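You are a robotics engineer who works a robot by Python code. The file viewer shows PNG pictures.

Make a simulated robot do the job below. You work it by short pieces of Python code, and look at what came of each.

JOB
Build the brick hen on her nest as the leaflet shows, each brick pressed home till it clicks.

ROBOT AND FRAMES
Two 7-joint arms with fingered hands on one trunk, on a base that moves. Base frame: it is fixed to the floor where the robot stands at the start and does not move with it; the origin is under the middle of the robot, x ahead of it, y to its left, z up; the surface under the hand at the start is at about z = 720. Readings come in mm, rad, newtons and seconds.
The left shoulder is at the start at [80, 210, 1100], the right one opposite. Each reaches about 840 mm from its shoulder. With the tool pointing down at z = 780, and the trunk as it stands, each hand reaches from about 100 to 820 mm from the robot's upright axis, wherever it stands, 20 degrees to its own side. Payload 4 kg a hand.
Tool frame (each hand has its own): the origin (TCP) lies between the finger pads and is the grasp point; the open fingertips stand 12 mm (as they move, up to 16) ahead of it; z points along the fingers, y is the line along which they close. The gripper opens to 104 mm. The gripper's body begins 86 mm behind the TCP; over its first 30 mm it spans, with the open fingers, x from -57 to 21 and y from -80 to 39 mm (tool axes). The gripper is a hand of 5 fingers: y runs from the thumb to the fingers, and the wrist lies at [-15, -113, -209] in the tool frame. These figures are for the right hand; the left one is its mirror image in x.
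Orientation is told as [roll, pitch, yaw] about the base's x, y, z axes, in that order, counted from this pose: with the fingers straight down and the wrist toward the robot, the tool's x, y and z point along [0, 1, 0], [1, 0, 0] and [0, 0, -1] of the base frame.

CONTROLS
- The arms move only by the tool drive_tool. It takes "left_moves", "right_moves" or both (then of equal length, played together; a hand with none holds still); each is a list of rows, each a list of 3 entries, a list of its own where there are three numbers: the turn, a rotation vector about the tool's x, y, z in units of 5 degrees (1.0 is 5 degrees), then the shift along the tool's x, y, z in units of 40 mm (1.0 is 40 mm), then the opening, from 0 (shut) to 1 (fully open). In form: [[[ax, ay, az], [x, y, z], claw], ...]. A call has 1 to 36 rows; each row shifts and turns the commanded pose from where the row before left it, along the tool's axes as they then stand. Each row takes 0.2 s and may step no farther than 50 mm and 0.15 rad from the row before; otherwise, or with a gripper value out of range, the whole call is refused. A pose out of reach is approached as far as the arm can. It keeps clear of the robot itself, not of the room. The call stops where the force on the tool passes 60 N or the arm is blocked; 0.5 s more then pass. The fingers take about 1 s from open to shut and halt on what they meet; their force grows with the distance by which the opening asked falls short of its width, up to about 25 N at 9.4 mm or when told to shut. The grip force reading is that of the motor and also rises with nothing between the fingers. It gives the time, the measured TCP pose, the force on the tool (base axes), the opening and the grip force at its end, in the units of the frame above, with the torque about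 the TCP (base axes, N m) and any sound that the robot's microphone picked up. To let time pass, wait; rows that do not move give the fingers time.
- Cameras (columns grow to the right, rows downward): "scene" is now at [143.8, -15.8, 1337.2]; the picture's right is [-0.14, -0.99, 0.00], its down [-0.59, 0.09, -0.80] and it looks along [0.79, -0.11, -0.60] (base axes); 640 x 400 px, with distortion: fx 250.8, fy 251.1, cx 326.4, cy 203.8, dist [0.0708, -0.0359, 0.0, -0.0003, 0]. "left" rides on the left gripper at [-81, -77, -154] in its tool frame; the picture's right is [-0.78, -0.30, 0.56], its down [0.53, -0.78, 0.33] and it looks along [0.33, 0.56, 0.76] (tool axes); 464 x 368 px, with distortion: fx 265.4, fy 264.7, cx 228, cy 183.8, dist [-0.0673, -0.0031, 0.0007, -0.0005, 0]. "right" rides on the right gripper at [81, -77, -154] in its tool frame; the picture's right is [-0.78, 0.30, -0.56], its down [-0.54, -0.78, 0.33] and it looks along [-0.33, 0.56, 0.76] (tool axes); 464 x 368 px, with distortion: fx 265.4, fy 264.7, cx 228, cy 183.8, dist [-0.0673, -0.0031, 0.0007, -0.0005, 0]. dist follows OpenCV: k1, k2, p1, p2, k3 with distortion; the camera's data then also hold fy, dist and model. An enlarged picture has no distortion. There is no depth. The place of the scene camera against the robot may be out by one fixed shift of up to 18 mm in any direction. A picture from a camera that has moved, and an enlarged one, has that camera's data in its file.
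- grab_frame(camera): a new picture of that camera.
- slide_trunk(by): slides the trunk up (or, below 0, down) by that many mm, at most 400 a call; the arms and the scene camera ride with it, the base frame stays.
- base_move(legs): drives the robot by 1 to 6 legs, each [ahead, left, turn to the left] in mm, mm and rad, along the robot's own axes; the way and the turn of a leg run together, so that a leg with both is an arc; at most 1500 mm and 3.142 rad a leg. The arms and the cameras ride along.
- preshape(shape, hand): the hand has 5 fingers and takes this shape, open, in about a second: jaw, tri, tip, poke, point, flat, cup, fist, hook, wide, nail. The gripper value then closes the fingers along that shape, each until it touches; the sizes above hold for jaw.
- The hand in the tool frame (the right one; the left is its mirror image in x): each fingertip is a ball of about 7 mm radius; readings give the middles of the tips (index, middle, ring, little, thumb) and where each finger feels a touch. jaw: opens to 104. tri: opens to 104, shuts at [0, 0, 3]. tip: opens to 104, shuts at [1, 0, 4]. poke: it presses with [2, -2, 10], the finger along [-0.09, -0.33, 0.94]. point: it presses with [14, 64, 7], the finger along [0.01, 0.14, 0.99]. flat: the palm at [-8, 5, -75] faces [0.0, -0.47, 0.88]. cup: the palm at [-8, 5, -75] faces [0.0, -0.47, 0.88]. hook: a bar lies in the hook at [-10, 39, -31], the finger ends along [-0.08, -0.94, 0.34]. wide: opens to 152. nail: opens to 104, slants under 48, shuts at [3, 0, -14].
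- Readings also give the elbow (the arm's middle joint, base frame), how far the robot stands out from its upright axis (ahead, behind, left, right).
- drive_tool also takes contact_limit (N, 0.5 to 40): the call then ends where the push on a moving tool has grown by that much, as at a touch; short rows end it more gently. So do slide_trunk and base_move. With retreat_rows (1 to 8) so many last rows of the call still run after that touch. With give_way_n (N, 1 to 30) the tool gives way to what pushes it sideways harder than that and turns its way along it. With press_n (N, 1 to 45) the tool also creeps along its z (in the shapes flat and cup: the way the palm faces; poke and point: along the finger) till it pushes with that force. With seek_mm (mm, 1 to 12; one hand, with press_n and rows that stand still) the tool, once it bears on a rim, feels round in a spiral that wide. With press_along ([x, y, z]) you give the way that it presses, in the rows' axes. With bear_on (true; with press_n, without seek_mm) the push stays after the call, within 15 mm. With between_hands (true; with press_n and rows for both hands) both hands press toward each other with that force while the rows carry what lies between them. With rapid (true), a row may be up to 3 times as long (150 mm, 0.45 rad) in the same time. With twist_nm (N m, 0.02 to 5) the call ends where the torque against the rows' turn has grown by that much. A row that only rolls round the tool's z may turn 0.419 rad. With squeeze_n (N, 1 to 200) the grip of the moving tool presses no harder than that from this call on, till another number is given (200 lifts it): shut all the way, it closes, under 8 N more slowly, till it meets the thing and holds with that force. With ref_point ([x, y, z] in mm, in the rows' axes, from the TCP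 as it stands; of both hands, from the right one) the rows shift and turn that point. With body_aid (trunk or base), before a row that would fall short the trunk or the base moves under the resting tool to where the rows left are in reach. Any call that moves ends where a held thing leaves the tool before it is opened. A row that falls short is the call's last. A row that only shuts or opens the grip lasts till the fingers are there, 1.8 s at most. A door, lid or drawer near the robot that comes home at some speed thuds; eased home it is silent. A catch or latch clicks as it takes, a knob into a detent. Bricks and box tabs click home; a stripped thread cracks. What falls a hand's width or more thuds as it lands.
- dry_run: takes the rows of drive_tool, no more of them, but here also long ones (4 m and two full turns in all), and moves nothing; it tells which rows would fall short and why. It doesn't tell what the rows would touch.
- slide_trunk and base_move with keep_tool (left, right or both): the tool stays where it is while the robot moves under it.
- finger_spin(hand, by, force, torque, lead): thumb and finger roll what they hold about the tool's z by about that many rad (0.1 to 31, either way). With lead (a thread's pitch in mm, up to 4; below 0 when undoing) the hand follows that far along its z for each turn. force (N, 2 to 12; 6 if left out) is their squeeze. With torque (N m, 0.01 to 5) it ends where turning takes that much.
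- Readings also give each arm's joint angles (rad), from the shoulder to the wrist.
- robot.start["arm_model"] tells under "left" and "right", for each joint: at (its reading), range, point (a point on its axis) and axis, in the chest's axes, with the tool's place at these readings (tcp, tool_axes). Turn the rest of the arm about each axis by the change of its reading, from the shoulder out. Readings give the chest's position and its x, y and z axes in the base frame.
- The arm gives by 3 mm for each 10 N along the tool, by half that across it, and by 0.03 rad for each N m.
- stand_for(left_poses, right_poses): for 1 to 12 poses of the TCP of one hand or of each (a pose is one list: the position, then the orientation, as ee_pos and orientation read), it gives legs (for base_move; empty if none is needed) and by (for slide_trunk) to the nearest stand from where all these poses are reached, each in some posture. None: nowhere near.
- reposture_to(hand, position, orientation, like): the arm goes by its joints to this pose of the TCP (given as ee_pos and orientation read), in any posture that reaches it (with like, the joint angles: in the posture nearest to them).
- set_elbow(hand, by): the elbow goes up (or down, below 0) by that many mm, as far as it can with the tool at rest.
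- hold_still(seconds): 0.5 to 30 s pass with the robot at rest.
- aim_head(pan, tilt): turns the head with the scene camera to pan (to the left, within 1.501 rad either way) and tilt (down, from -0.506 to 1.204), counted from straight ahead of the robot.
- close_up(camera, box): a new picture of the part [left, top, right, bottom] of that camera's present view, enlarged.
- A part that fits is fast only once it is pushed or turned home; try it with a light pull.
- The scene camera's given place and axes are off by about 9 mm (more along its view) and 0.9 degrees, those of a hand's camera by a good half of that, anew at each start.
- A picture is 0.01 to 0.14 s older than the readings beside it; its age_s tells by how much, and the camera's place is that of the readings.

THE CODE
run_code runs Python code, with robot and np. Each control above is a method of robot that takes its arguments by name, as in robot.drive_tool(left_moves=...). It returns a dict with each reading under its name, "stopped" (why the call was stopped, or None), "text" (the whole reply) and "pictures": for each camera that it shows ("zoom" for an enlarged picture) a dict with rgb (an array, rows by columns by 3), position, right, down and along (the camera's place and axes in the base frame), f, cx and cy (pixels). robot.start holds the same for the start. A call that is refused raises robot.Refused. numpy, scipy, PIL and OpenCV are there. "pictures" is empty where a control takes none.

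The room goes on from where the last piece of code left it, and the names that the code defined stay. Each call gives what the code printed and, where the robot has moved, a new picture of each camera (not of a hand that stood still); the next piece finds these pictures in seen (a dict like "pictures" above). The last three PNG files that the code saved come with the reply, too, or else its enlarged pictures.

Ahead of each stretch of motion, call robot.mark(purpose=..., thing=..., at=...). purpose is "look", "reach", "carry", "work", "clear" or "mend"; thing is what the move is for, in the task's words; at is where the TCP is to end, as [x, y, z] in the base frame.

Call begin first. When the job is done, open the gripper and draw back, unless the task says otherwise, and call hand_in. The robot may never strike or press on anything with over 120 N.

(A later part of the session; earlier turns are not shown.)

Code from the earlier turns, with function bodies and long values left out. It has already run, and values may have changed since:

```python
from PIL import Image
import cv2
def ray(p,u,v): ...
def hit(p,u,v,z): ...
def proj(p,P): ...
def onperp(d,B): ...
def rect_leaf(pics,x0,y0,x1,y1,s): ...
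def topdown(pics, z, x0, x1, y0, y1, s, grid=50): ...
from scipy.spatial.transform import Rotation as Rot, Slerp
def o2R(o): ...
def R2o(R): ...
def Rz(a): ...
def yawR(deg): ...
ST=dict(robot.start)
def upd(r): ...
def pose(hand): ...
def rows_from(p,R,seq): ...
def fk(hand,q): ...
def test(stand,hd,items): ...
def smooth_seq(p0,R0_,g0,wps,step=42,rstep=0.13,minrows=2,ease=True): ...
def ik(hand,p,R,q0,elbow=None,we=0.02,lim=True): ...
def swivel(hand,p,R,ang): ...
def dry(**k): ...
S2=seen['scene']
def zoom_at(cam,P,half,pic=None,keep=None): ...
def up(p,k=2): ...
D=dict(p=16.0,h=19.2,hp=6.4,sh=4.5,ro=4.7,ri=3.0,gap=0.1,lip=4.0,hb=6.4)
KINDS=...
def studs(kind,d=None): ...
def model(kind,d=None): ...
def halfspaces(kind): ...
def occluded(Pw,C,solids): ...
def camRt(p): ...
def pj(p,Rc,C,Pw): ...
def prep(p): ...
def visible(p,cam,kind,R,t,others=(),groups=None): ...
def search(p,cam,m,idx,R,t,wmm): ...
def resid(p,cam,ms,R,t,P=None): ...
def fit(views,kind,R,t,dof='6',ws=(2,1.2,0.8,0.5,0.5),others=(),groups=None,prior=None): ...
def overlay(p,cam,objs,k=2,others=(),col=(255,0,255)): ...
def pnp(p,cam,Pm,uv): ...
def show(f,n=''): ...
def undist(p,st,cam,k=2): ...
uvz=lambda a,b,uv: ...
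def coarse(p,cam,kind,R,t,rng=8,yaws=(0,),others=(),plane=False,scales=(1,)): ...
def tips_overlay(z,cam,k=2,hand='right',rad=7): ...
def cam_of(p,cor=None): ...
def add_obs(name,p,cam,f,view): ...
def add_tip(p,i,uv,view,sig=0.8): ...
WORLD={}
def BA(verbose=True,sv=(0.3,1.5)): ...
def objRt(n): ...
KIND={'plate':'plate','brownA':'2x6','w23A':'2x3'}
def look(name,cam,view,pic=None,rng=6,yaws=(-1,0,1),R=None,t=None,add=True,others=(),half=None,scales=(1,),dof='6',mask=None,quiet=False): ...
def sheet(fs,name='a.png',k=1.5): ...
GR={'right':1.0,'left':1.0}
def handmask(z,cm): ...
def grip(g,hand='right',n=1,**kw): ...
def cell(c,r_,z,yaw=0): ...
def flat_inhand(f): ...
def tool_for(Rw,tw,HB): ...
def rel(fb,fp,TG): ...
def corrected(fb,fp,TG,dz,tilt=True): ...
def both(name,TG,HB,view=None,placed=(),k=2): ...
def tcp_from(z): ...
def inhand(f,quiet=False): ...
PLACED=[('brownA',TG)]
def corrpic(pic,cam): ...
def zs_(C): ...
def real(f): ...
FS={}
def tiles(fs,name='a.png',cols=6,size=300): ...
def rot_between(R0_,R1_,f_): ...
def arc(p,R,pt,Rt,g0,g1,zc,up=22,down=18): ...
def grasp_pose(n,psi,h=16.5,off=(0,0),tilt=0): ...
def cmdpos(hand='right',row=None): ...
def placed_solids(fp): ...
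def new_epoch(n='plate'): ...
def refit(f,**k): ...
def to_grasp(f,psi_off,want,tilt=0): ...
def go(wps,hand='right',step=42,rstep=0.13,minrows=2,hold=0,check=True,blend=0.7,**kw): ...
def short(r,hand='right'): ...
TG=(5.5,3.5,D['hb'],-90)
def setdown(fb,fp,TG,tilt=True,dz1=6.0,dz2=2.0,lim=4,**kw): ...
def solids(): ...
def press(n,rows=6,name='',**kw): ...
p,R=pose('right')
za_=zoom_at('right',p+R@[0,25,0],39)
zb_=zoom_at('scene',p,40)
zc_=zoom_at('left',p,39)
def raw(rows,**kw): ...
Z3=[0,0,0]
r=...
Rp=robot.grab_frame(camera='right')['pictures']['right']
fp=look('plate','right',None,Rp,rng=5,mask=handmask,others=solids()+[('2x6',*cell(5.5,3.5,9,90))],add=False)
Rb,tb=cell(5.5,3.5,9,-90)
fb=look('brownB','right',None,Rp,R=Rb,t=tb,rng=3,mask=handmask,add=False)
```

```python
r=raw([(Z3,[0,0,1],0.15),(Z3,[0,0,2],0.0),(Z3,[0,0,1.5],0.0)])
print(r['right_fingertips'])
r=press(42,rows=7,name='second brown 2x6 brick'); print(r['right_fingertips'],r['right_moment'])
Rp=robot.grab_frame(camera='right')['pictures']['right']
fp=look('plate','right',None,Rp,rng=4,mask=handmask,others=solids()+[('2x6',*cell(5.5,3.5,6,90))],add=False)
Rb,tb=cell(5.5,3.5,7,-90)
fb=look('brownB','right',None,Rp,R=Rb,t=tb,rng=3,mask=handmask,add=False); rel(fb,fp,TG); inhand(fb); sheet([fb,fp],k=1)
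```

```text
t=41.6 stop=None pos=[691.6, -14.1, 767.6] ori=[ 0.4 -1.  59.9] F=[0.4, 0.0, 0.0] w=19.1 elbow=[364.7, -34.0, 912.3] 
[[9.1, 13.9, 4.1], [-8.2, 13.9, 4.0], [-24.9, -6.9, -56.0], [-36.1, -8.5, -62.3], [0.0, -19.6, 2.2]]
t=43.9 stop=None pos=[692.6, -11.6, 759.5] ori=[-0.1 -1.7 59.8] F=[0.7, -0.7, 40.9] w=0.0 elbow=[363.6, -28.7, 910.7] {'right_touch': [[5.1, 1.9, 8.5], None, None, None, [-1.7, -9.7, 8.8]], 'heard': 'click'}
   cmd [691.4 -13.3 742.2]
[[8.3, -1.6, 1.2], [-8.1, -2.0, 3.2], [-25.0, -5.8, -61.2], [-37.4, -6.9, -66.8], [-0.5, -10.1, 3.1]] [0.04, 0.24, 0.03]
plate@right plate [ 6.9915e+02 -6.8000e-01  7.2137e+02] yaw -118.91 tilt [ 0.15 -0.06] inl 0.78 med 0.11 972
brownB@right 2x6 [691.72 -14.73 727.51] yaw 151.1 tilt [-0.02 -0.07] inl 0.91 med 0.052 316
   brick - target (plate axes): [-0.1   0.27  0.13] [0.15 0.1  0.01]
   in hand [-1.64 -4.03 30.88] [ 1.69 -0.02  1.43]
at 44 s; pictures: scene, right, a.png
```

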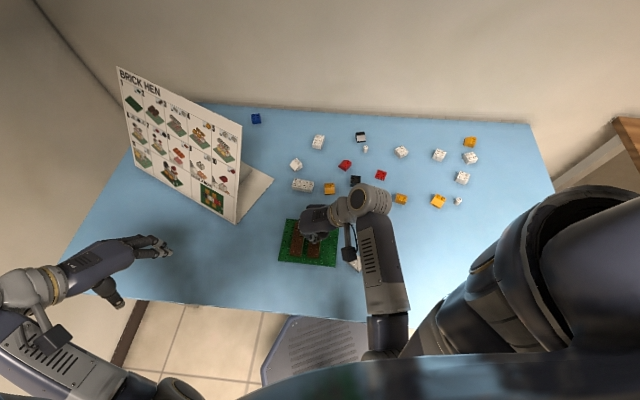

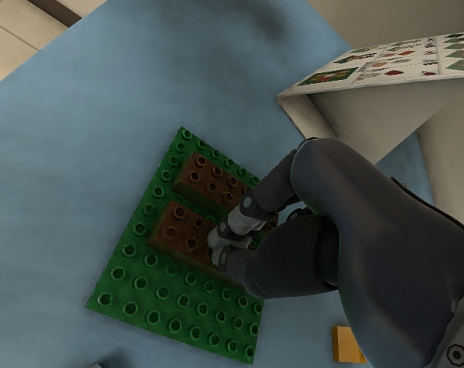

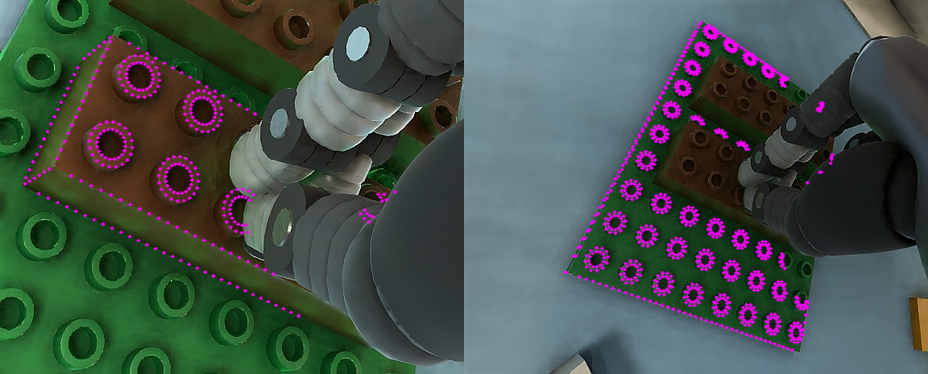

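```python
PLACED.append(('brownB',TG)); WORLD['plate']=np.array([*real(fp)[:2],fp['yaw']]); new_epoch()
H1=D['hb']+D['h']
def travel(pt,Rt,g1,zc,pre=(),up=22,down=18,step=40,rstep=0.13,via=None,check=True,g0=None,**kw):
    """pre: absolute (p,R,g) rows first; then an arc to pt"""
    pm,R=pose('right'); pc=cmdpos(); pre=list(pre)
    p0,R0_,gg=(pre[-1] if pre else (pc,R,GR['right']))
    wps=arc(np.array(p0),R0_,pt,Rt,gg if g0 is None else g0,g1,zc,up,down)
    if via: wps=wps[:2]+list(via)+wps[2:]
    seq=pre+smooth_seq(p0,R0_,gg,wps,step,rstep)
    rows=rows_from(pc,R,seq)
    if check:
        t=dry(right_moves=rows)
        if 'every row' not in t: raise RuntimeError(t)
    r=upd(robot.drive_tool(right_moves=rows,**kw)); GR['right']=g1; short(r); p2,R2=pose('right')
    print('   rows',len(rows),'err',(p2-pt).round(1),np.degrees(Rot.from_matrix(R2@Rt.T).as_rotvec()).round(2),'q',ST['right_joint angles']); return r
def gpose(n,psi_off,h=14,off=(0,0),tilt=0,yb=2.0):
    """fingertip middles h above the brick's bottom; off in the brick's own axes"""
    Rw,tw=objRt(n); Ru=yawR(WORLD[n][2]+psi_off); R=Ru@Rot.from_euler('y',tilt,degrees=True).as_matrix()
    return tw+Rw@[off[0],off[1],0]+[0,0,h]+Ru@[0,yb,0]-R@[0,0,3.7],R
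def see(n,view=None,k=1.2):
    f=look(n,'right',view,rng=5,mask=handmask,add=view is not None,dof='xyz' if KIND[n]=='egg' else '6'); inhand(f); sheet([f],k=k); return f
# the 2x3's x axis will point to the head (+columns); hold it over its carried studs
pg,Rg=gpose('w23A',-90,off=(-6,0))
print(R2o(Rg))
for yw in (0,180):
    HBp=(Rg.T@objRt('w23A')[0],Rg.T@(objRt('w23A')[1]-pg)); pt,Rt=tool_for(*cell(2,3.5,H1,yw),HBp); print(yw,np.degrees(R2o(Rt)),(objRt('plate')[0].T@(pt-objRt('plate')[1]))/16+[4.5,0,0])
```

```text
[ 0.         0.        -1.1283736]
0 [  0.           0.         151.09090962] [ 1.63169273 -0.125       2.66456704]
180 [  0.           0.         -28.90909038] [2.38169273 0.125      2.66456704]
at 44 s; pictures: none, as the robot has not moved
```

```python
robot.mark(purpose='reach',thing='white 2x3 brick',at=pg.tolist())
pm,R=pose('right'); pc=cmdpos()
r=travel(pg,Rg,0.47,800,pre=[(np.r_[pc[:2],pm[2]+4],R,0.0)],up=15,down=25)
f=see('w23A',6)
```

```text
Traceback (most recent call last):
  File "code46", line 4, in <module>
    r=travel(pg,Rg,0.47,800,pre=[(np.r_[pc[:2],pm[2]+4],R,0.0)],up=15,down=25)
  File "code45", line 14, in travel
    if 'every row' not in t: raise RuntimeError(t)
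                             ^^^^^^^^^^^^^^^^^^^^^
RuntimeError: right hand would fall short: row 10, 11, 12, 13, 14, 15, 16, 17, 18 (row 10: the arm would meet the robot's body; short by 3.0 mm and 0.07 rad; another posture of the arm reaches the last pose; with body_aid the robot looks for a place from which the rows are in reach)
at 44 s; pictures: scene
```

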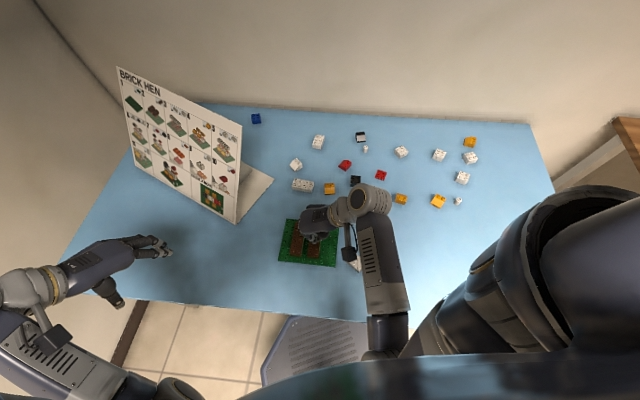

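```python
def chain(poses,zc=805,label=''):
    pm,R=pose('right'); pc=cmdpos(); seq=[]; p,Rp_=pc,R
    for (pt,psi) in poses:
        pt=np.array(pt,float); y0=np.degrees(R2o(Rp_)[2]); y0=chain.y if seq else y0
        z=max(zc,p[2]+15,pt[2]+15)
        seq+=[(np.r_[p[:2],z],Rp_,0.4)]
        n=int(abs(psi-y0)/100)+1
        for i in range(1,n+1): seq.append((np.r_[(p+(pt-p)*i/n)[:2],z],yawR(y0+(psi-y0)*i/n),0.4))
        seq.append((pt,yawR(psi),0.4)); p,Rp_=pt,yawR(psi); chain.y=psi
    print(label,len(seq),dry(right_moves=rows_from(pc,R,seq))[:230])
PL=[699,-1,765]
chain([([880,-45,740],-35.6),(PL,-29),([590,-97,740],-64),(PL,-29)],label='a')
chain([([590,-97,740],115.7),(PL,151)],label='b')
chain([([880,-45,740],-35.6),(PL,-29),([590,-97,740],115.7),(PL,151)],label='c')
chain([([880,-45,740],-35.6),([690,-30,880],-29)],label='d')
chain([([880,-45,740],-35.6),(PL,-119)],label='e')
```

```text
a 12 every row is in reach
b 6 right hand would fall short: row 5, 6 (row 5: joint 1 at its end (1 is at the shoulder); short by 118.0 mm and 0.489 rad; another posture of the arm reaches the last pose; with body_aid the robot looks for a place from which the r
c 13 right hand would fall short: row 12, 13 (row 12: joint 1 at its end (1 is at the shoulder); short by 123.0 mm and 0.524 rad; another posture of the arm reaches the last pose; with body_aid the robot looks for a place from which th
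d 6 every row is in reach
e 6 every row is in reach
at 44 s; pictures: scene
```

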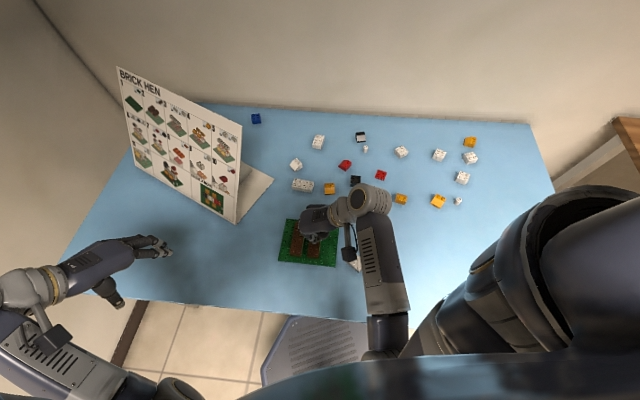

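```python
Sc=corrpic(seen['scene'],'scene'); S2c=corrpic(S2,'scene')
def tri(rays):
    A=sum(np.eye(3)-np.outer(d,d) for o,d in rays); b=sum((np.eye(3)-np.outer(d,d))@o for o,d in rays); P=np.linalg.solve(A,b)
    return P,[round(float(np.linalg.norm(np.cross(P-o,d))),1) for o,d in rays]
LT,e=tri([(Sc['position'],ray(Sc,241.5,125)),(S2c['position'],ray(S2c,212,40))]); print(LT,e)
LB=hit(Sc,236,224,722); print(LB,hit(S2c,211,138,722),np.linalg.norm(LT-LB)); print('foot',hit(Sc,273,178,722))
def leaf_clear(p,R):
    pts={'cam':([85,-83,-162],25),'wrist':([-15,-114,-209],62),'palm':([-15,-20,-90],55)}
    out={}
    for k,(q,rad) in pts.items():
        P=p+R@np.array(q,float); s=np.clip((P-LB)@(LT-LB)/((LT-LB)@(LT-LB)),0,1); out[k]=round(float(np.linalg.norm(P-LB-s*(LT-LB))-rad))
    return out
pg,Rg=gpose('w24',-90)
for dz in(0,25,50,70): print(dz,leaf_clear(pg+[0,0,dz],Rg))
z=zoom_at('scene',pose('right')[0]+pose('right')[1]@[81,-77,-154],40); 
im=up(z); u,v=pj(z,*cam_of(z),np.array([pose('right')[0]+pose('right')[1]@[85,-83,-162]]))[0]; cv2.circle(im,(int(2*u),int(2*v)),int(2*25*z['f']/500),(255,0,255),2); Image.fromarray(im).resize((640,397)).save('a.png')
```

```text
[932.77389767  62.47194261 979.16717735] [0.5, 0.5]
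[836.40125821 181.12133409 722.        ] [834.67101378 179.05406328 722.        ] 299.16604225682744
foot [952.82438129  33.49484204 722.        ]
0 {'cam': 24, 'wrist': 95, 'palm': 113}
25 {'cam': 27, 'wrist': 98, 'palm': 105}
50 {'cam': 32, 'wrist': 102, 'palm': 98}
70 {'cam': 38, 'wrist': 106, 'palm': 92}
at 44 s; pictures: a.png
```

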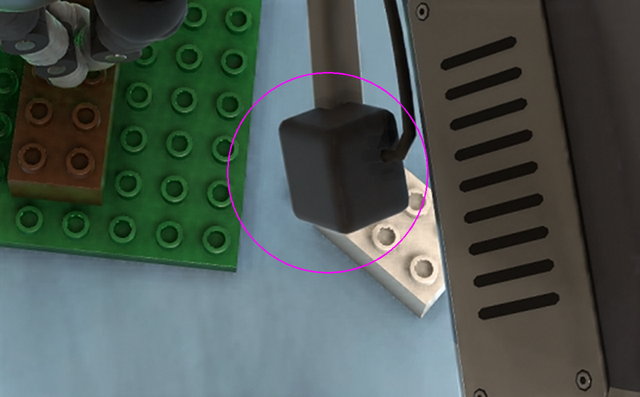

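```python
def travel(pt,Rt,g1,zc,pre=(),up=22,down=18,step=40,rstep=0.13,via=None,check=True,g0=None,wps=None,run=True,**kw):
    pm,R=pose('right'); pc=cmdpos(); pre=list(pre)
    p0,R0_,gg=(pre[-1] if pre else (pc,R,GR['right']))
    if wps is None:
        wps=arc(np.array(p0),R0_,pt,Rt,gg if g0 is None else g0,g1,zc,up,down)
        if via: wps=wps[:2]+list(via)+wps[2:]
    seq=pre+smooth_seq(p0,R0_,gg,wps,step,rstep)
    lc=min(min(leaf_clear(a,b).values()) for a,b,_ in seq)
    if lc<15: raise RuntimeError(f'leaflet clearance {lc}')
    rows=rows_from(pc,R,seq)
    if check:
        t=dry(right_moves=rows)
        if 'every row' not in t: raise RuntimeError(t)
    if not run: print('ok',len(rows),lc); return
    r=upd(robot.drive_tool(right_moves=rows,**kw)); GR['right']=g1; short(r); p2,R2=pose('right')
    print('   rows',len(rows),'leaf',lc,'err',(p2-pt).round(1),np.degrees(Rot.from_matrix(R2@Rt.T).as_rotvec()).round(2),'q',ST['right_joint angles']); return r
robot.mark(purpose='reach',thing='white 2x4 brick',at=pg.tolist())
pm,R=pose('right'); pc=cmdpos()
r=travel(pg,Rg,0.47,795,pre=[(np.r_[pc[:2],pm[2]+4],R,0.0)],up=12,down=28)
f=see('w24',6)
```

```text
Traceback (most recent call last):
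  File "code49", line 20, in <module>
    r=travel(pg,Rg,0.47,795,pre=[(np.r_[pc[:2],pm[2]+4],R,0.0)],up=12,down=28)
  File "code49", line 14, in travel
    if 'every row' not in t: raise RuntimeError(t)
                             ^^^^^^^^^^^^^^^^^^^^^
RuntimeError: right hand would fall short: row 15, 16 (row 15: joint 1 at its end (1 is at the shoulder); short by 5.0 mm and 0.017 rad; another posture of the arm reaches the last pose; with body_aid the robot looks for a place from which the rows are in reach)
at 44 s; pictures: scene
```

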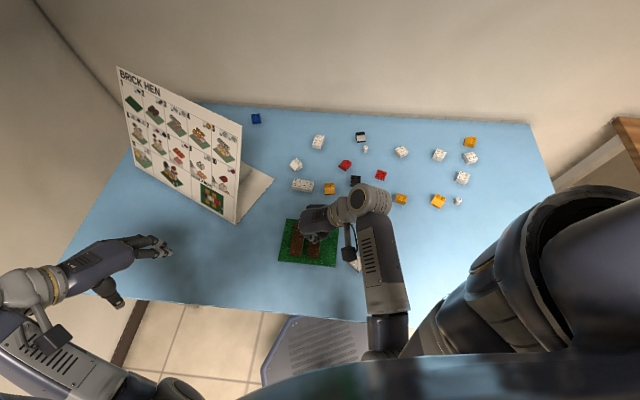

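```python
def chest(): return np.array(ST['chest position'],float),np.array(ST['chest axes'],float).T
def fkw(q,hand='right'):
    c,A=chest(); t,R,pts=fk(hand,q); return c+A@t,A@R,pts@A.T+c
def ikw(p,R,sw,q0,hand='right'):
    c,A=chest(); pl_=A.T@(p-c); Rl_=A.T@R
    return ik(hand,pl_,Rl_,np.array(q0,float),swivel(hand,pl_,Rl_,np.radians(sw)),0.3)
q_now=np.array(ST['right_joint angles']); pm,R=pose('right'); print(fkw(q_now)[0],pm)
c,A=chest()
qa,_,_=ik('right',A.T@(pm+[0,0,45]-c),A.T@R,q_now)
ph=pg+[-15,-10,70]
for sw in (0,12,25):
    qb,err,pts=ikw(ph,Rg,sw,[0,0.5,-0.3,1.5,0,-1.2,0.5]); print(sw,qb.round(2),err,(pts[3]@A.T+c).round())
    if sw==12:
        QB=qb
        for s_ in np.linspace(0,1,9):
            t,Rq,pts=fkw(qa+(qb-qa)*s_); print('    ',t.round(),np.degrees(R2o(Rq)).round(),leaf_clear(t,Rq))
```

```text
[690.51857502 -10.82962375 759.99760009] [692.6 -11.6 759.5]
0 [-0.44  0.4   0.    1.48 -0.52 -1.49  0.9 ] 0.010546033497460196 [502. -96. 907.]
12 [-0.1   0.43 -0.46  1.48 -0.37 -1.55  1.03] 0.0054576886325836405 [ 519. -138.  911.]
     [693. -12. 804.] [-0. -2. 60.] {'cam': 339, 'wrist': 282, 'palm': 195}
     [675. -33. 772.] [ 6.  9. 50.] {'cam': 321, 'wrist': 272, 'palm': 206}
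     [672. -58. 751.] [ 6. 19. 39.] {'cam': 294, 'wrist': 260, 'palm': 216}
     [682. -80. 740.] [ 2. 25. 26.] {'cam': 260, 'wrist': 245, 'palm': 221}
     [705. -97. 737.] [-4. 26. 11.] {'cam': 220, 'wrist': 226, 'palm': 218}
     [ 739. -105.  743.] [-9. 22. -3.] {'cam': 177, 'wrist': 202, 'palm': 205}
     [ 780. -101.  758.] [-11.  15. -16.] {'cam': 132, 'wrist': 175, 'palm': 182}
     [824. -85. 780.] [ -7.   7. -26.] {'cam': 88, 'wrist': 147, 'palm': 149}
     [865. -56. 810.] [  0.  -0. -36.] {'cam': 54, 'wrist': 123, 'palm': 108}
25 [ 0.16  0.53 -0.86  1.48 -0.2  -1.6   1.18] 0.0009267675305158718 [ 540. -180.  926.]
at 44 s; pictures: none, as the robot has not moved
```

```python
pm,R=pose('right'); pc=cmdpos()
seq=[(np.r_[pc[:2],pm[2]+4],R,0.0),(np.r_[pc[:2],pm[2]+20],R,0.2),(np.r_[pc[:2]+[6,-2],pm[2]+34],R,0.47)]
r=upd(robot.drive_tool(right_moves=rows_from(pc,R,seq))); GR['right']=0.47; short(r)
r=upd(robot.set_elbow(hand='right',by=-30)); short(r); print(ST['right_joint angles'])
p,R=pose('right'); d=pg-p
wps=[(np.r_[(p+d*0.85)[:2],795],rot_between(R,Rg,0.92),0.47),(pg+[0,0,30],Rg,0.47),(pg,Rg,0.47)]
r=travel(pg,Rg,0.47,795,wps=wps)
f=see('w24',6)
```

```text
t=45.0 stop=None pos=[698.6, -16.2, 793.0] ori=[ 0.3 -0.7 59.8] F=[-0.5, -0.4, -0.6] w=33.4 elbow=[376.9, -56.6, 898.9] 
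t=45.9 stop=None pos=[698.1, -16.4, 792.8] ori=[ 0.2 -0.8 59.9] F=[-0.1, -0.7, -0.6] w=48.1 elbow=[374.3, -85.0, 894.9] {'right hand out of reach, approached as far as the arm can': 'row 1'}
[1.072, -0.162, -1.084, 1.944, 0.452, -1.578, -1.082]
t=50.0 stop=None pos=[882.0, -45.8, 739.8] ori=[ -0.1   0.3 -35.4] F=[0.1, -0.3, 0.6] w=48.1 elbow=[550.4, -184.4, 928.5] 
   rows 16 leaf 24 err [1.6 0.3 0.2] [0.12 0.27 0.29] q [0.182, 0.555, -1.023, 1.271, -0.155, -1.414, 1.342]
w24@right 2x4 [883.84 -43.7  721.85] yaw 53.93 tilt [-0.03  0.07] inl 0.83 med 0.056 409
   in hand [ 1.73  1.38 18.04] [-0.42  0.   -0.86]
at 50 s; pictures: scene, right, a.png
```

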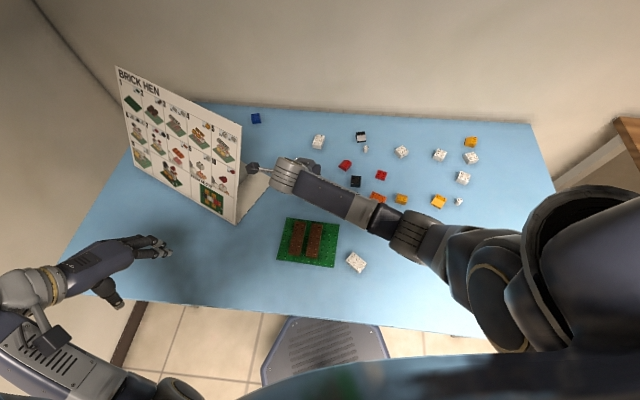

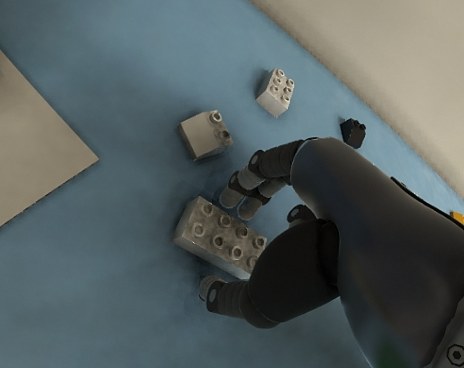

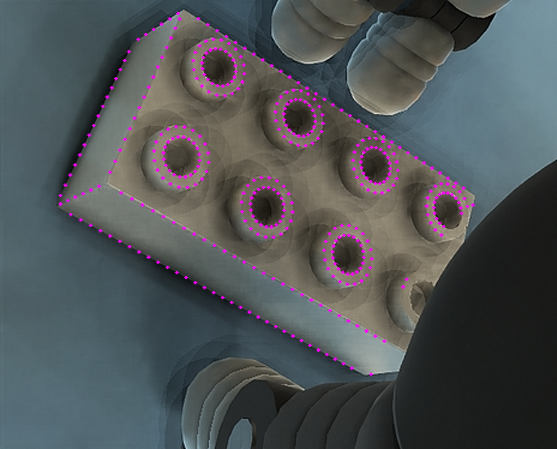

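```python
def plate_scene(view=None):
    fp=look('plate','scene',view,rng=6,yaws=(-2,-1,0,1,2),others=solids(),add=view is not None); WORLD['plate']=np.array([*real(fp)[:2],fp['yaw']]); return fp
fp=plate_scene(6)
for n in('wslope','w23B'): look(n,'right',6,seen['right'],rng=6,mask=handmask)
for n in('w24','wslope','w23B'): add_obs(n,FS[n]['z'],FS[n]['cam'],fit([(FS[n]['z'],FS[n]['cam'])],KIND[n],FS[n]['R'],FS[n]['t'],ws=(0.6,0.5,0.4)),9)
BA(False); print(WORLD['plate'])
def take(n):
    r=raw([(Z3,Z3,0)]); f=look(n,'right',None,rng=4,mask=handmask,add=False,dof='xyz' if KIND[n]=='egg' else '6'); return f,inhand(f)
def carry(n,TG,HB,thing,zc,hover=11,off=(0,0),view=None,**kw):
    pt,Rt=tool_for(*cell(TG[0]+off[0]/16,TG[1]-off[1]/16,TG[2],TG[3]),HB); print('   to',pt.round(1),np.degrees(R2o(Rt)).round(1))
    robot.mark(purpose='carry',thing=thing,at=pt.tolist())
    r=travel(pt+[0,0,hover],Rt,0,zc,step=38,**kw)
    return both(n,TG,HB,view=view,placed=solids(),k=1.2)
f,HB=take('w24')
TG=(5.5,3.5,H1,180)
fb,fp,HB=carry('w24',TG,HB,'white 2x4 brick',810,view=7)
```

```text
plate@scene plate [703.26   1.1  720.83] yaw -121.0 tilt [0.04 0.06] inl 0.92 med 0.075 1530
wslope@right slope [969.98 -49.88 721.4 ] yaw 106.4 tilt [ 0.33 -0.31] inl 0.93 med 0.058 204
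w23B@right 2x3 [1035.79 -157.69  720.88] yaw -36.45 tilt [-0.11  0.02] inl 0.97 med 0.057 368
right [ 0.5 -4.3  4.3  2.6 -3.5 16.5] sd [0.4 0.4 0.9 0.9 0.8 1. ]
scene [  5.   -6.1 -16.2 -21.1  -4.5   1. ] sd [0.7 0.6 1.1 1.  1.1 1.2]
z,s [720.5  -1.1] [0.8 0.9]
[ 703.49451042    1.42058521 -121.07797598]
t=51.7 stop=None pos=[882.0, -45.9, 739.8] ori=[ -0.1   0.3 -35.4] F=[0.1, 0.1, -0.1] w=24.9 elbow=[550.4, -184.4, 928.5] {'right_touch': [[9.1, 16.6, 3.4], [-8.3, 14.7, 4.2], None, None, [0.6, -16.1, 3.3]]}
w24@right 2x4 [882.07 -43.27 721.15] yaw 50.27 tilt [ 0.92 -0.1 ] inl 0.83 med 0.063 331
   in hand [ 0.95 -0.32 19.11] [ 0.42  0.46 -4.51]
   to [694.9 -13.3 764.6] [  0.4  -0.5 -26.6]
t=54.1 stop=None pos=[694.1, -14.7, 774.9] ori=[  0.8  -0.4 -27. ] F=[-0.2, 0.0, -0.2] w=24.3 elbow=[310.5, -87.1, 910.9] {'right_touch': [[7.9, 17.5, 3.2], [-9.8, 15.1, 3.8], None, None, [-0.2, -15.5, 2.8]]}
   rows 9 leaf 26 err [-0.8 -1.4 -0.7] [ 0.36 -0.13 -0.48] q [0.466, -0.332, -1.047, 1.934, -0.787, -1.323, 0.899]
w24@right 2x4 [695.72 -14.47 755.9 ] yaw 59.34 tilt [-0.45 -0.42] inl 0.92 med 0.057 322
   in hand [ 0.63 -0.29 19.25] [ 0.27  0.19 -3.75]
plate@right plate [705.88   1.15 720.53] yaw -121.03 tilt [-0.1  -0.13] inl 0.7 med 0.128 1041
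   brick - target (plate axes): [ 2.52 -0.65 10.42] [0.16 0.42 0.37]
at 54 s; pictures: scene, right, a.png
```

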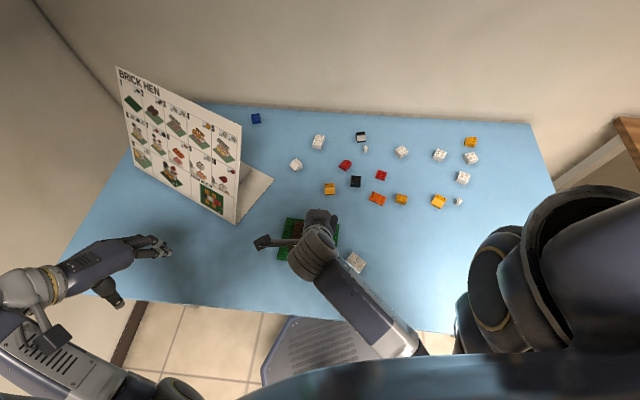

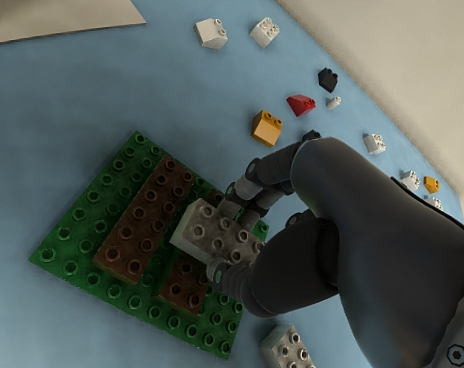

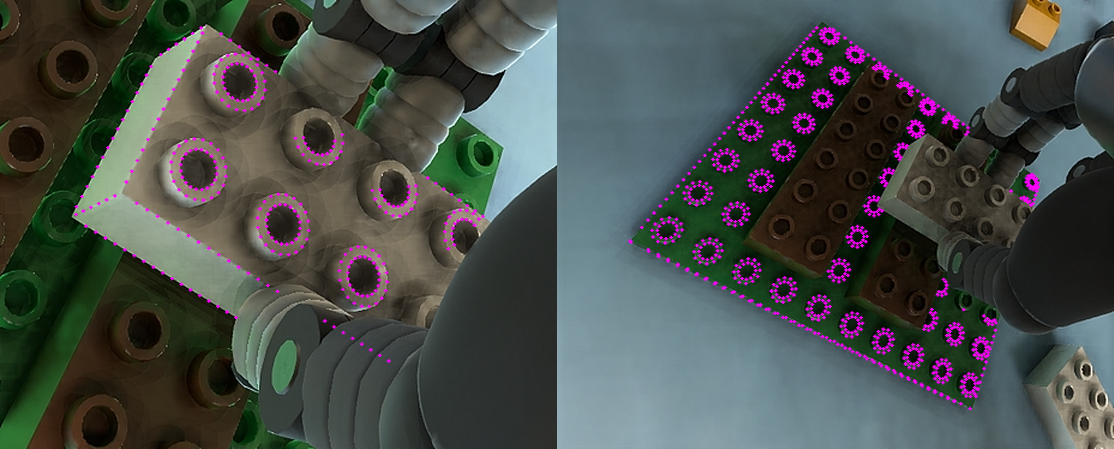

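```python
_model0=model; _hs0=halfspaces; _MC={}
KINDS['build']=(10,8,'hb','box')
def local(tg): return Rz(np.radians(tg[3])),np.array([(tg[0]-4.5)*16,(3.5-tg[1])*16,tg[2]])
def model(kind,d=None):
    if kind!='build': return _model0(kind,d)
    key=len(PLACED)
    if key not in _MC:
        ms=[_model0('plate')]; sol=[('plate',np.eye(3),np.zeros(3))]
        for n,tg in PLACED:
            R,t=local(tg); m=_model0(KIND[n]); ms.append(dict(P=m['P']@R.T+t,T=m['T']@R.T,N1=m['N1']@R.T,N2=m['N2']@R.T,G=m['G'])); sol.append((KIND[n],R,t))
        M={k:np.concatenate([m[k] for m in ms]) for k in ms[0]}
        inside=np.zeros(len(M['P']),bool)
        for k,R,t in sol:
            n,dd=_hs0(k)[0]; inside|=(((M['P']-t)@R)@n.T<dd-0.3).all(1)
        _MC[key]={k:v[~inside] for k,v in M.items()}
    return _MC[key]
def halfspaces(kind):
    if kind!='build': return _hs0(kind)
    out=list(_hs0('plate'))
    for n,tg in PLACED:
        R,t=local(tg)
        for nn,dd in _hs0(KIND[n]): n2=nn@R.T; out.append((n2,dd+n2@t))
    return out
KIND['plate']='build'
def solids(): return []
fb,fp,HB=both('w24',TG,HB,k=1.2)
WORLD['plate']=np.array([*real(fp)[:2],fp['yaw']])
r=setdown(fb,fp,TG)
fb,fp,HB=both('w24',TG,HB,k=1.2)
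```

```text
w24@right 2x4 [695.73 -14.5  755.82] yaw 59.35 tilt [-0.42 -0.43] inl 0.93 med 0.059 322
   in hand [ 0.61 -0.27 19.33] [ 0.31  0.19 -3.74]
plate@right build [705.9    1.17 720.66] yaw -121.01 tilt [-0.05 -0.15] inl 0.72 med 0.135 1944
   brick - target (plate axes): [ 2.57 -0.67 10.21] [0.18 0.43 0.36]
t=55.4 stop=stopped in row 3 (right hand): the force on the tool changed by as much as was asked; the commanded pose now lies on the row's line, as far along as the tool got pos=[697.3, -13.0, 769.3] ori=[  0.2  -0.4 -27.1] F=[1.0, 0.0, 1.8] w=24.4 elbow=[318.4, -88.3, 908.2] {'right_touch': [[8.4, 16.2, 2.7], [-9.6, 16.1, 3.9], None, None, [-1.1, -16.4, 2.4]], 'stopped in row 3 (right hand)': "the force on the tool changed by as much as was asked; the commanded pose now lies on the row's line, as far along as the tool got"}
   e0 [-0.5 -2.   0.5]
w24@right 2x4 [697.89 -11.98 749.7 ] yaw 60.42 tilt [0.07 0.07] inl 0.91 med 0.056 326
   in hand [ 0.18 -0.31 19.23] [ 0.54  0.32 -2.66]
plate@right build [705.34   2.19 720.5 ] yaw -121.02 tilt [-0.05 -0.14] inl 0.74 med 0.117 1896
   brick - target (plate axes): [-0.09  0.91  4.24] [ 0.   -0.25  1.44]
at 55 s; pictures: scene, right, a.png
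```

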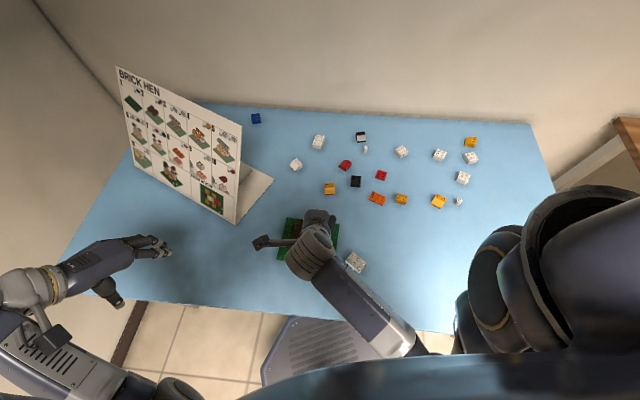

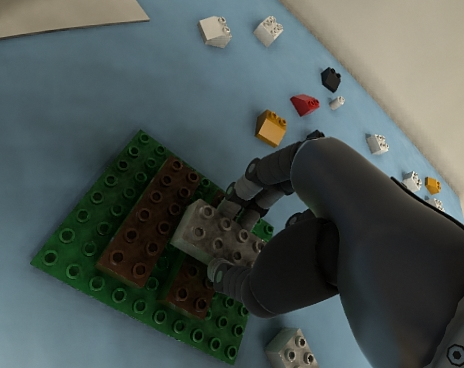

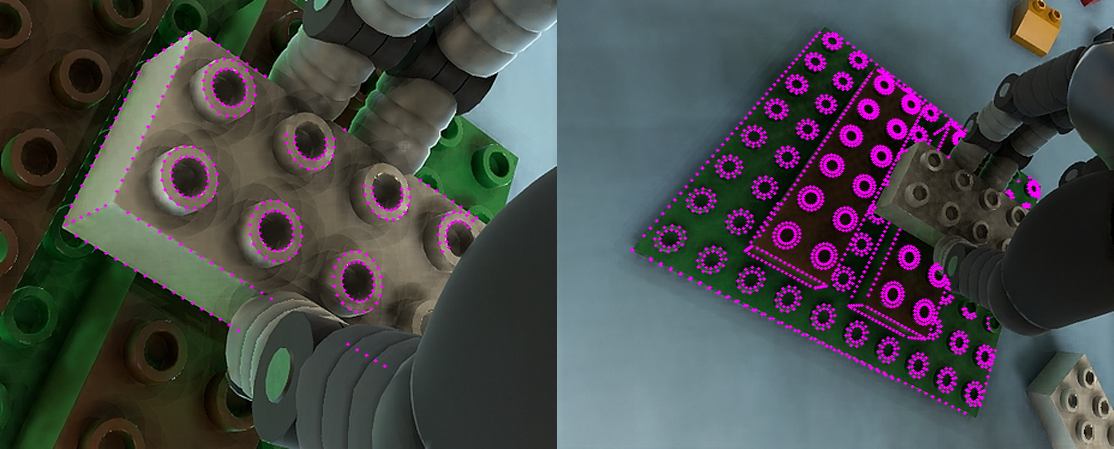

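```python
def press2(n,fb,fp,TG,thing,rows=5,fix=True,**kw):
    p,R=pose('right'); t,e=rel(fb,fp,TG); row0=[[0,0,0],[0,0,0],0.0]
    if fix:
        dv=-fp['R']@np.array([t[0],t[1],0.]); dv*=(np.linalg.norm(dv)>0.5); da=-e[2]*(abs(e[2])>0.7)
        row0=[(R.T@[0,0,da/5]).tolist(),(R.T@dv/40).tolist(),0.0]
    robot.mark(purpose='work',thing=thing,at=(p-[0,0,4]).tolist())
    r=upd(robot.drive_tool(right_moves=[row0]+[[[0,0,0],[0,0,0],0.0]]*(rows-1),press_n=n,**kw)); short(r); return r
r=press2(22,fb,fp,TG,'white 2x4 brick')
fb,fp,HB=both('w24',TG,HB,k=1.0)
```

```text
brick - target (plate axes): [-0.09  0.91  4.24] [ 0.   -0.25  1.44]
t=56.7 stop=None pos=[697.3, -13.3, 763.1] ori=[  0.3  -0.9 -28.3] F=[-1.5, -1.0, 19.5] w=25.3 elbow=[316.2, -92.1, 907.7] {'right_touch': [[9.3, 15.8, 3.0], [-10.1, 15.0, 3.3], None, None, [-0.8, -16.0, 3.1]], 'heard': 'click'}
w24@right 2x4 [697.32 -11.97 745.74] yaw 59.28 tilt [-0.04  0.16] inl 0.9 med 0.062 321
   in hand [ 0.14 -0.94 17.58] [ 0.92  0.61 -2.47]
plate@right build [705.61   2.09 720.57] yaw -120.81 tilt [-0.12 -0.09] inl 0.74 med 0.119 1876
   brick - target (plate axes): [0.26 0.1  0.21] [ 0.06 -0.25  0.09]
at 57 s; pictures: scene, right, a.png
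```

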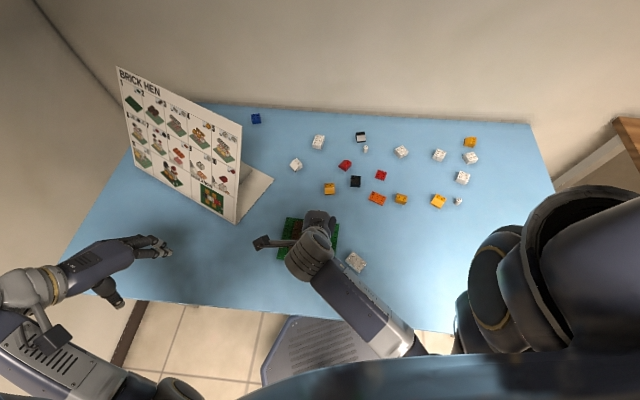

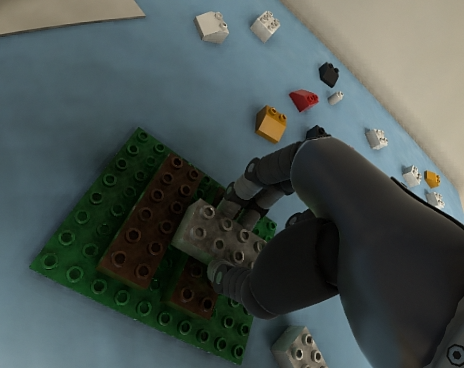

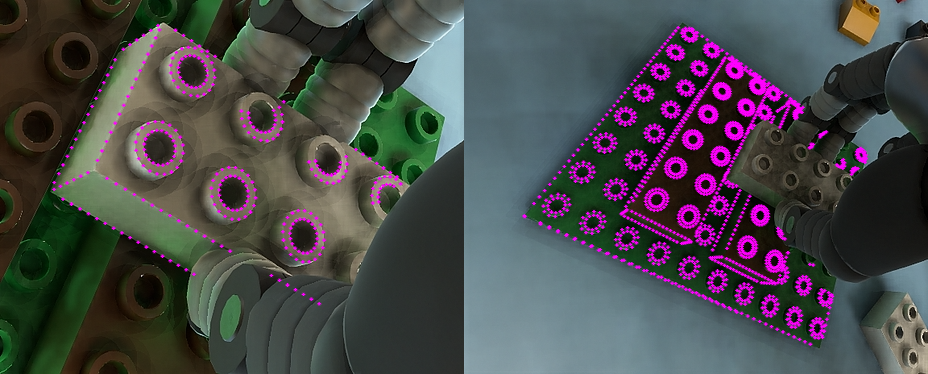

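```python
def done(n,TG,fp):
    PLACED.append((n,TG)); WORLD['plate']=np.array([*real(fp)[:2],fp['yaw']]); new_epoch()
def release(thing,g=0.42,dy=0):
    pm,R=pose('right'); pc=cmdpos(); up_=max(pm[2]-pc[2]+0.5,0)
    robot.mark(purpose='clear',thing=thing,at=(pm+[0,0,2]).tolist())
    rows=[(Z3,R.T@[0,0,up_],0.0),(Z3,[0,dy,0],g)]
    if dy==0: return raw(rows)
    return raw([rows[0],(Z3,Z3,0.27),rows[1]])
done('w24',TG,fp)
look('w23A','right',None,seen['right'],rng=5,add=False)
pg,Rg=gpose('w23A',-90,off=(-6,0))
r=release('white 2x4 brick')
robot.mark(purpose='reach',thing='white 2x3 brick',at=pg.tolist())
r=travel(pg,Rg,0.47,802,up=24,down=28)
f=see('w23A',8)
```

```text
w23A@right 2x3 [597.45 -93.5  719.97] yaw 25.33 tilt [-0.12  0.11] inl 0.86 med 0.067 222
t=58.4 stop=None pos=[697.0, -12.4, 764.7] ori=[  0.1  -0.5 -28.2] F=[0.1, -0.1, -0.6] w=45.1 elbow=[321.1, -93.5, 910.6] 
t=60.6 stop=None pos=[592.5, -97.4, 737.7] ori=[  0.2  -0.1 -65.3] F=[0.3, 0.0, 0.0] w=48.6 elbow=[234.9, -55.1, 958.0] 
   rows 9 leaf 200 err [ 0.1  1.  -0.5] [-0.03 -0.2  -0.61] q [0.38, -0.649, -0.749, 1.969, -1.072, -1.354, 1.454]
w23A@right 2x3 [596.41 -94.12 720.28] yaw 25.26 tilt [ 0.14 -0.08] inl 0.87 med 0.06 378
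   in hand [ 5.35 -1.54 18.7 ] [0.16 0.21 0.53]
at 61 s; pictures: scene, right, a.png
```

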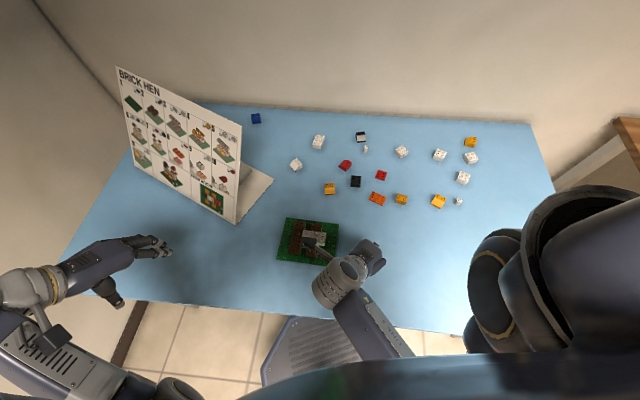

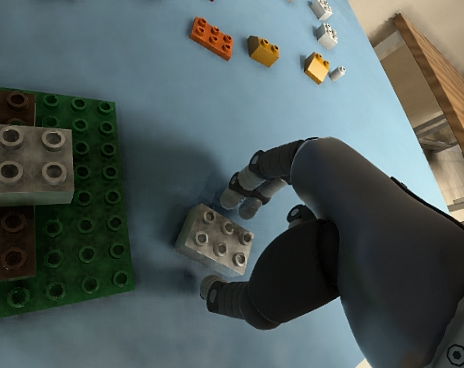

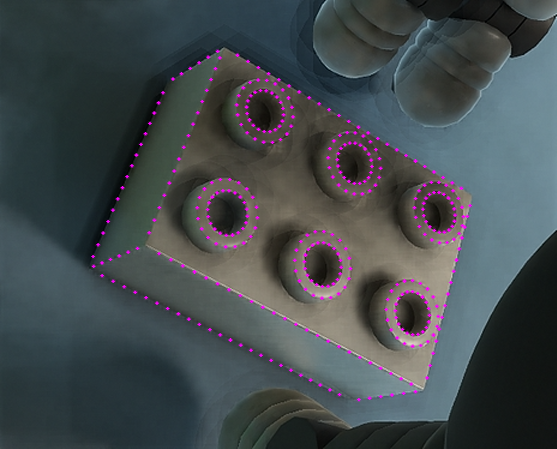

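```python
f,HB=take('w23A')
TG=(2,3.5,H1,180)
fb,fp,HB=carry('w23A',TG,HB,'white 2x3 brick',812,off=(-5,0),view=9.5,up=45)
```

```text
t=62.1 stop=None pos=[592.5, -97.3, 738.1] ori=[  0.1  -0.1 -65.3] F=[0.1, 0.0, 0.9] w=27.9 elbow=[234.9, -55.1, 958.0] {'right_touch': [[9.0, 11.8, 5.2], None, None, None, [0.6, -19.1, 2.0]]}
w23A@right 2x3 [595.31 -91.73 720.28] yaw 25.93 tilt [0.19 0.04] inl 0.84 med 0.073 341
   in hand [ 5.36 -4.13 19.12] [0.09 0.31 1.14]
   to [729.2  34.  764.6] [  0.3  -0.1 -32. ]
t=64.5 stop=None pos=[728.3, 33.9, 775.8] ori=[  0.4   0.1 -31.8] F=[0.3, 0.0, 0.2] w=23.2 elbow=[360.7, -45.5, 908.7] {'right_touch': [[8.7, 13.7, 3.8], [-9.1, 14.1, 3.0], None, None, [-0.3, -18.5, 2.9]]}
   rows 10 leaf 147 err [-0.9 -0.1  0.2] [0.18 0.12 0.15] q [1.133, -0.342, -1.756, 1.721, -0.885, -1.419, 1.012]
w23A@right 2x3 [730.06  39.24 757.16] yaw 57.98 tilt [0.73 0.22] inl 0.92 med 0.063 304
   in hand [ 4.85 -2.6  18.69] [ 0.49  0.98 -0.23]
plate@right build [705.65   2.61 721.04] yaw -120.72 tilt [-0.02 -0.17] inl 0.75 med 0.121 1219
   brick - target (plate axes): [-4.06  2.23 11.  ] [-0.42 -0.73 -1.3 ]
at 65 s; pictures: scene, right, a.png
```

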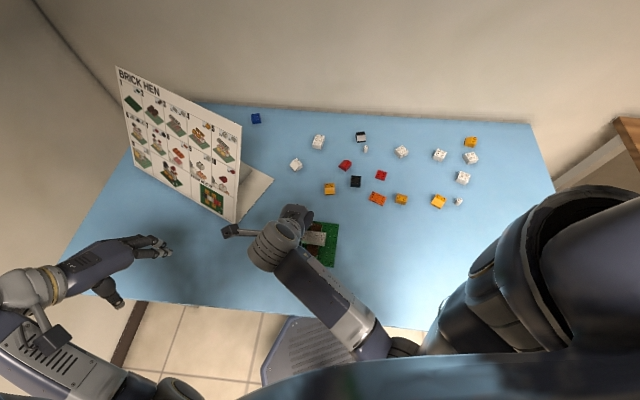

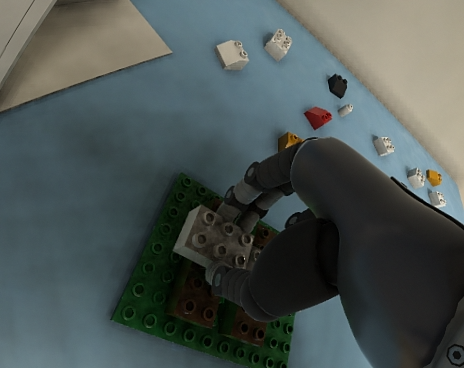

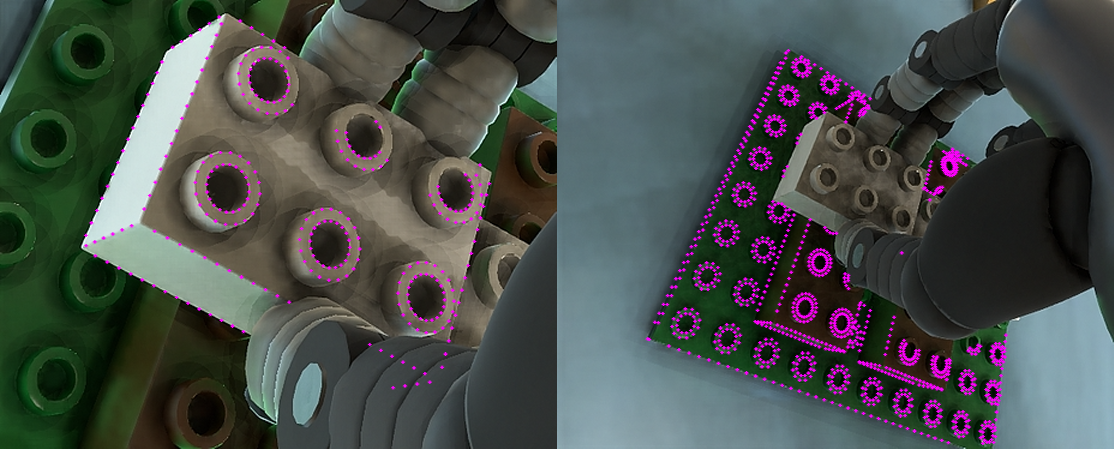

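```python
def seat(n,TG,HB,fb,fp,thing,N=22,tol=1.6,tilt=True,rows=5):
    WORLD['plate']=np.array([*real(fp)[:2],fp['yaw']])
    r=setdown(fb,fp,TG,tilt=tilt)
    fb,fp,HB=both(n,TG,HB,k=1.0); t,e=rel(fb,fp,TG)
    if np.linalg.norm(t[:2])>tol or t[2]>5.8 or abs(e[2])>3 or max(abs(e[:2]))>3: print('NOT PRESSED'); return fb,fp,HB,False
    r=press2(N,fb,fp,TG,thing,rows=rows)
    fb,fp,HB=both(n,TG,HB,k=1.0); t,e=rel(fb,fp,TG)
    ok=r.get('heard')=='click' and abs(t[2])<1.0; print('OK' if ok else 'NO CLICK'); return fb,fp,HB,ok
fb,fp,HB,ok=seat('w23A',TG,HB,fb,fp,'white 2x3 brick')
```

```text
t=65.5 stop=None pos=[724.1, 31.1, 768.8] ori=[  1.1  -0.5 -30.3] F=[0.9, -0.2, 2.5] w=23.1 elbow=[360.0, -68.9, 902.2] {'right_touch': [[7.8, 14.3, 3.8], [-8.2, 14.1, 2.9], None, None, [-0.1, -17.3, 3.2]]}
   e0 [-0.2 -0.2 -0.2]
w23A@right 2x3 [724.78  38.02 748.74] yaw 59.59 tilt [-0.01  0.2 ] inl 0.94 med 0.054 320
   in hand [ 4.66 -2.55 18.73] [ 0.36  1.2  -0.14]
plate@right build [704.64   3.9  720.23] yaw -120.41 tilt [-0.02 -0.1 ] inl 0.74 med 0.124 1237
   brick - target (plate axes): [0.33 0.08 3.44] [ 0.14 -0.26  0.01]
   brick - target (plate axes): [0.33 0.08 3.44] [ 0.14 -0.26  0.01]
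   brick - target (plate axes): [0.33 0.08 3.44] [ 0.14 -0.26  0.01]
t=66.8 stop=None pos=[724.4, 31.8, 763.1] ori=[  1.5  -0.6 -30.3] F=[-2.1, 0.4, 20.7] w=23.3 elbow=[360.6, -71.4, 899.9] {'right_touch': [[6.5, 13.1, 4.4], [-9.0, 13.3, 3.3], None, None, [-0.3, -18.2, 2.3]], 'heard': 'click'}
w23A@right 2x3 [725.68  37.45 745.78] yaw 59.64 tilt [ 0.17 -0.03] inl 0.92 med 0.063 302
   in hand [ 4.43 -3.09 17.34] [0.82 1.57 0.03]
plate@right build [705.49   3.33 720.7 ] yaw -120.4 tilt [ 0.04 -0.22] inl 0.69 med 0.131 1200
   brick - target (plate axes): [ 0.28  0.08 -0.04] [-0.01 -0.23  0.04]
   brick - target (plate axes): [ 0.28  0.08 -0.04] [-0.01 -0.23  0.04]
OK
at 67 s; pictures: scene, right, a.png
```

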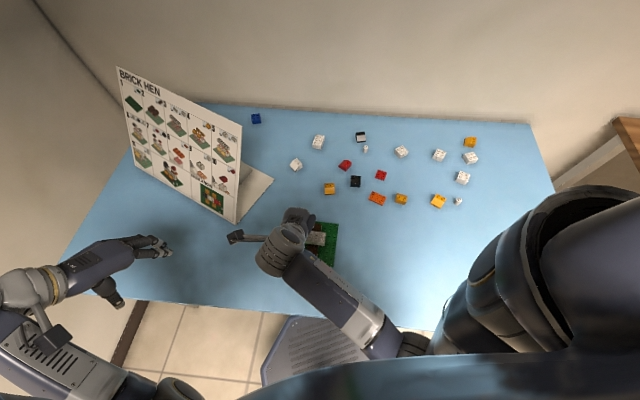

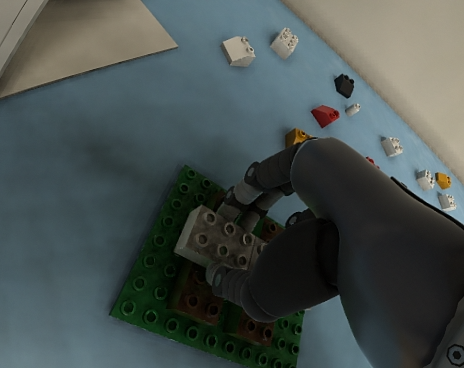

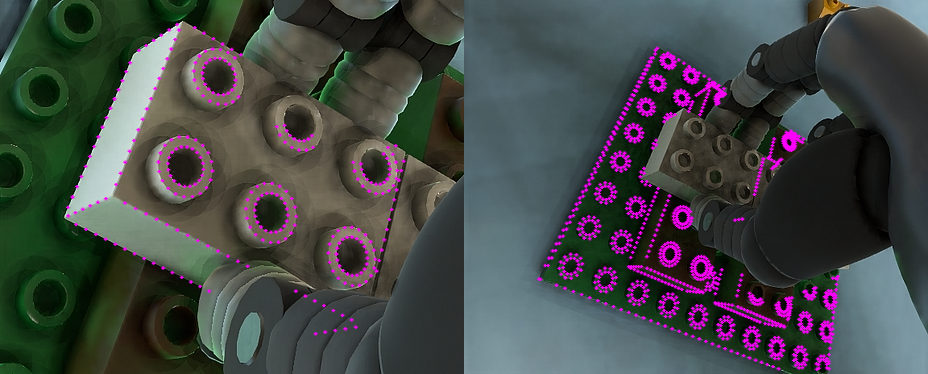

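```python
done('w23A',TG,fp); BA(False)
pg,Rg=gpose('yD',-90,h=14.5,off=(-4,0))
r=release('white 2x3 brick')
robot.mark(purpose='reach',thing='first yellow slope',at=pg.tolist())
p,R=pose('right'); d=(pg-p)*[1,1,0]
r=travel(pg+[0,0,45],Rg,0.7,805,wps=[(p+[0,0,25],R,0.42),(p+d*0.08+[0,0,42],rot_between(R,Rg,0.05),0.45),(p+d*0.85+[0,0,40],rot_between(R,Rg,0.9),0.7),(pg+[0,0,45],Rg,0.7)])
r=upd(robot.preshape(shape='tip',hand='right')); GR['right']=1.0; short(r); print(r['right_fingertips'])
f=see('yD',10)
```

```text
right [ 0.4 -4.3  4.1  2.4 -2.9 16.6] sd [0.4 0.3 0.6 0.8 0.7 1. ]
scene [  4.8  -6.3 -16.3 -21.   -4.3   1.4] sd [0.6 0.6 0.9 1.  1.  1.2]
z,s [720.7  -1. ] [0.7 0.9]
t=68.4 stop=None pos=[726.4, 32.5, 763.5] ori=[  1.   -0.3 -30.3] F=[0.6, -0.7, 0.3] w=43.8 elbow=[358.4, -69.8, 898.6] 
t=72.5 stop=None pos=[672.5, -408.2, 781.0] ori=[ 0.1 -0.2 31.1] F=[-0.3, 0.0, 0.5] w=72.3 elbow=[454.9, -217.4, 906.9] 
   rows 14 leaf 153 err [-1.7 -0.  -2.9] [ 0.22 -0.14 -0.4 ] q [1.018, 0.401, 0.01, 1.389, 0.663, -1.799, -1.511]
t=73.4 stop=None pos=[672.6, -408.1, 781.1] ori=[ 0.1 -0.2 31.1] F=[-0.4, 0.3, -0.2] w=97.8 elbow=[454.9, -217.4, 906.9] 
[[-0.2, 58.6, 1.7], [-8.7, -3.5, -42.0], [-24.6, -6.8, -56.4], [-36.2, -9.3, -62.2], [-0.4, -59.0, 1.6]]
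yD@right slope [ 671.02 -406.06  719.83] yaw 120.96 tilt [ 0.36 -0.27] inl 0.95 med 0.045 210
   in hand [ 2.2  -1.79 61.69] [ 0.3  -0.45 -0.18]
at 75 s; pictures: scene, right, a.png
```

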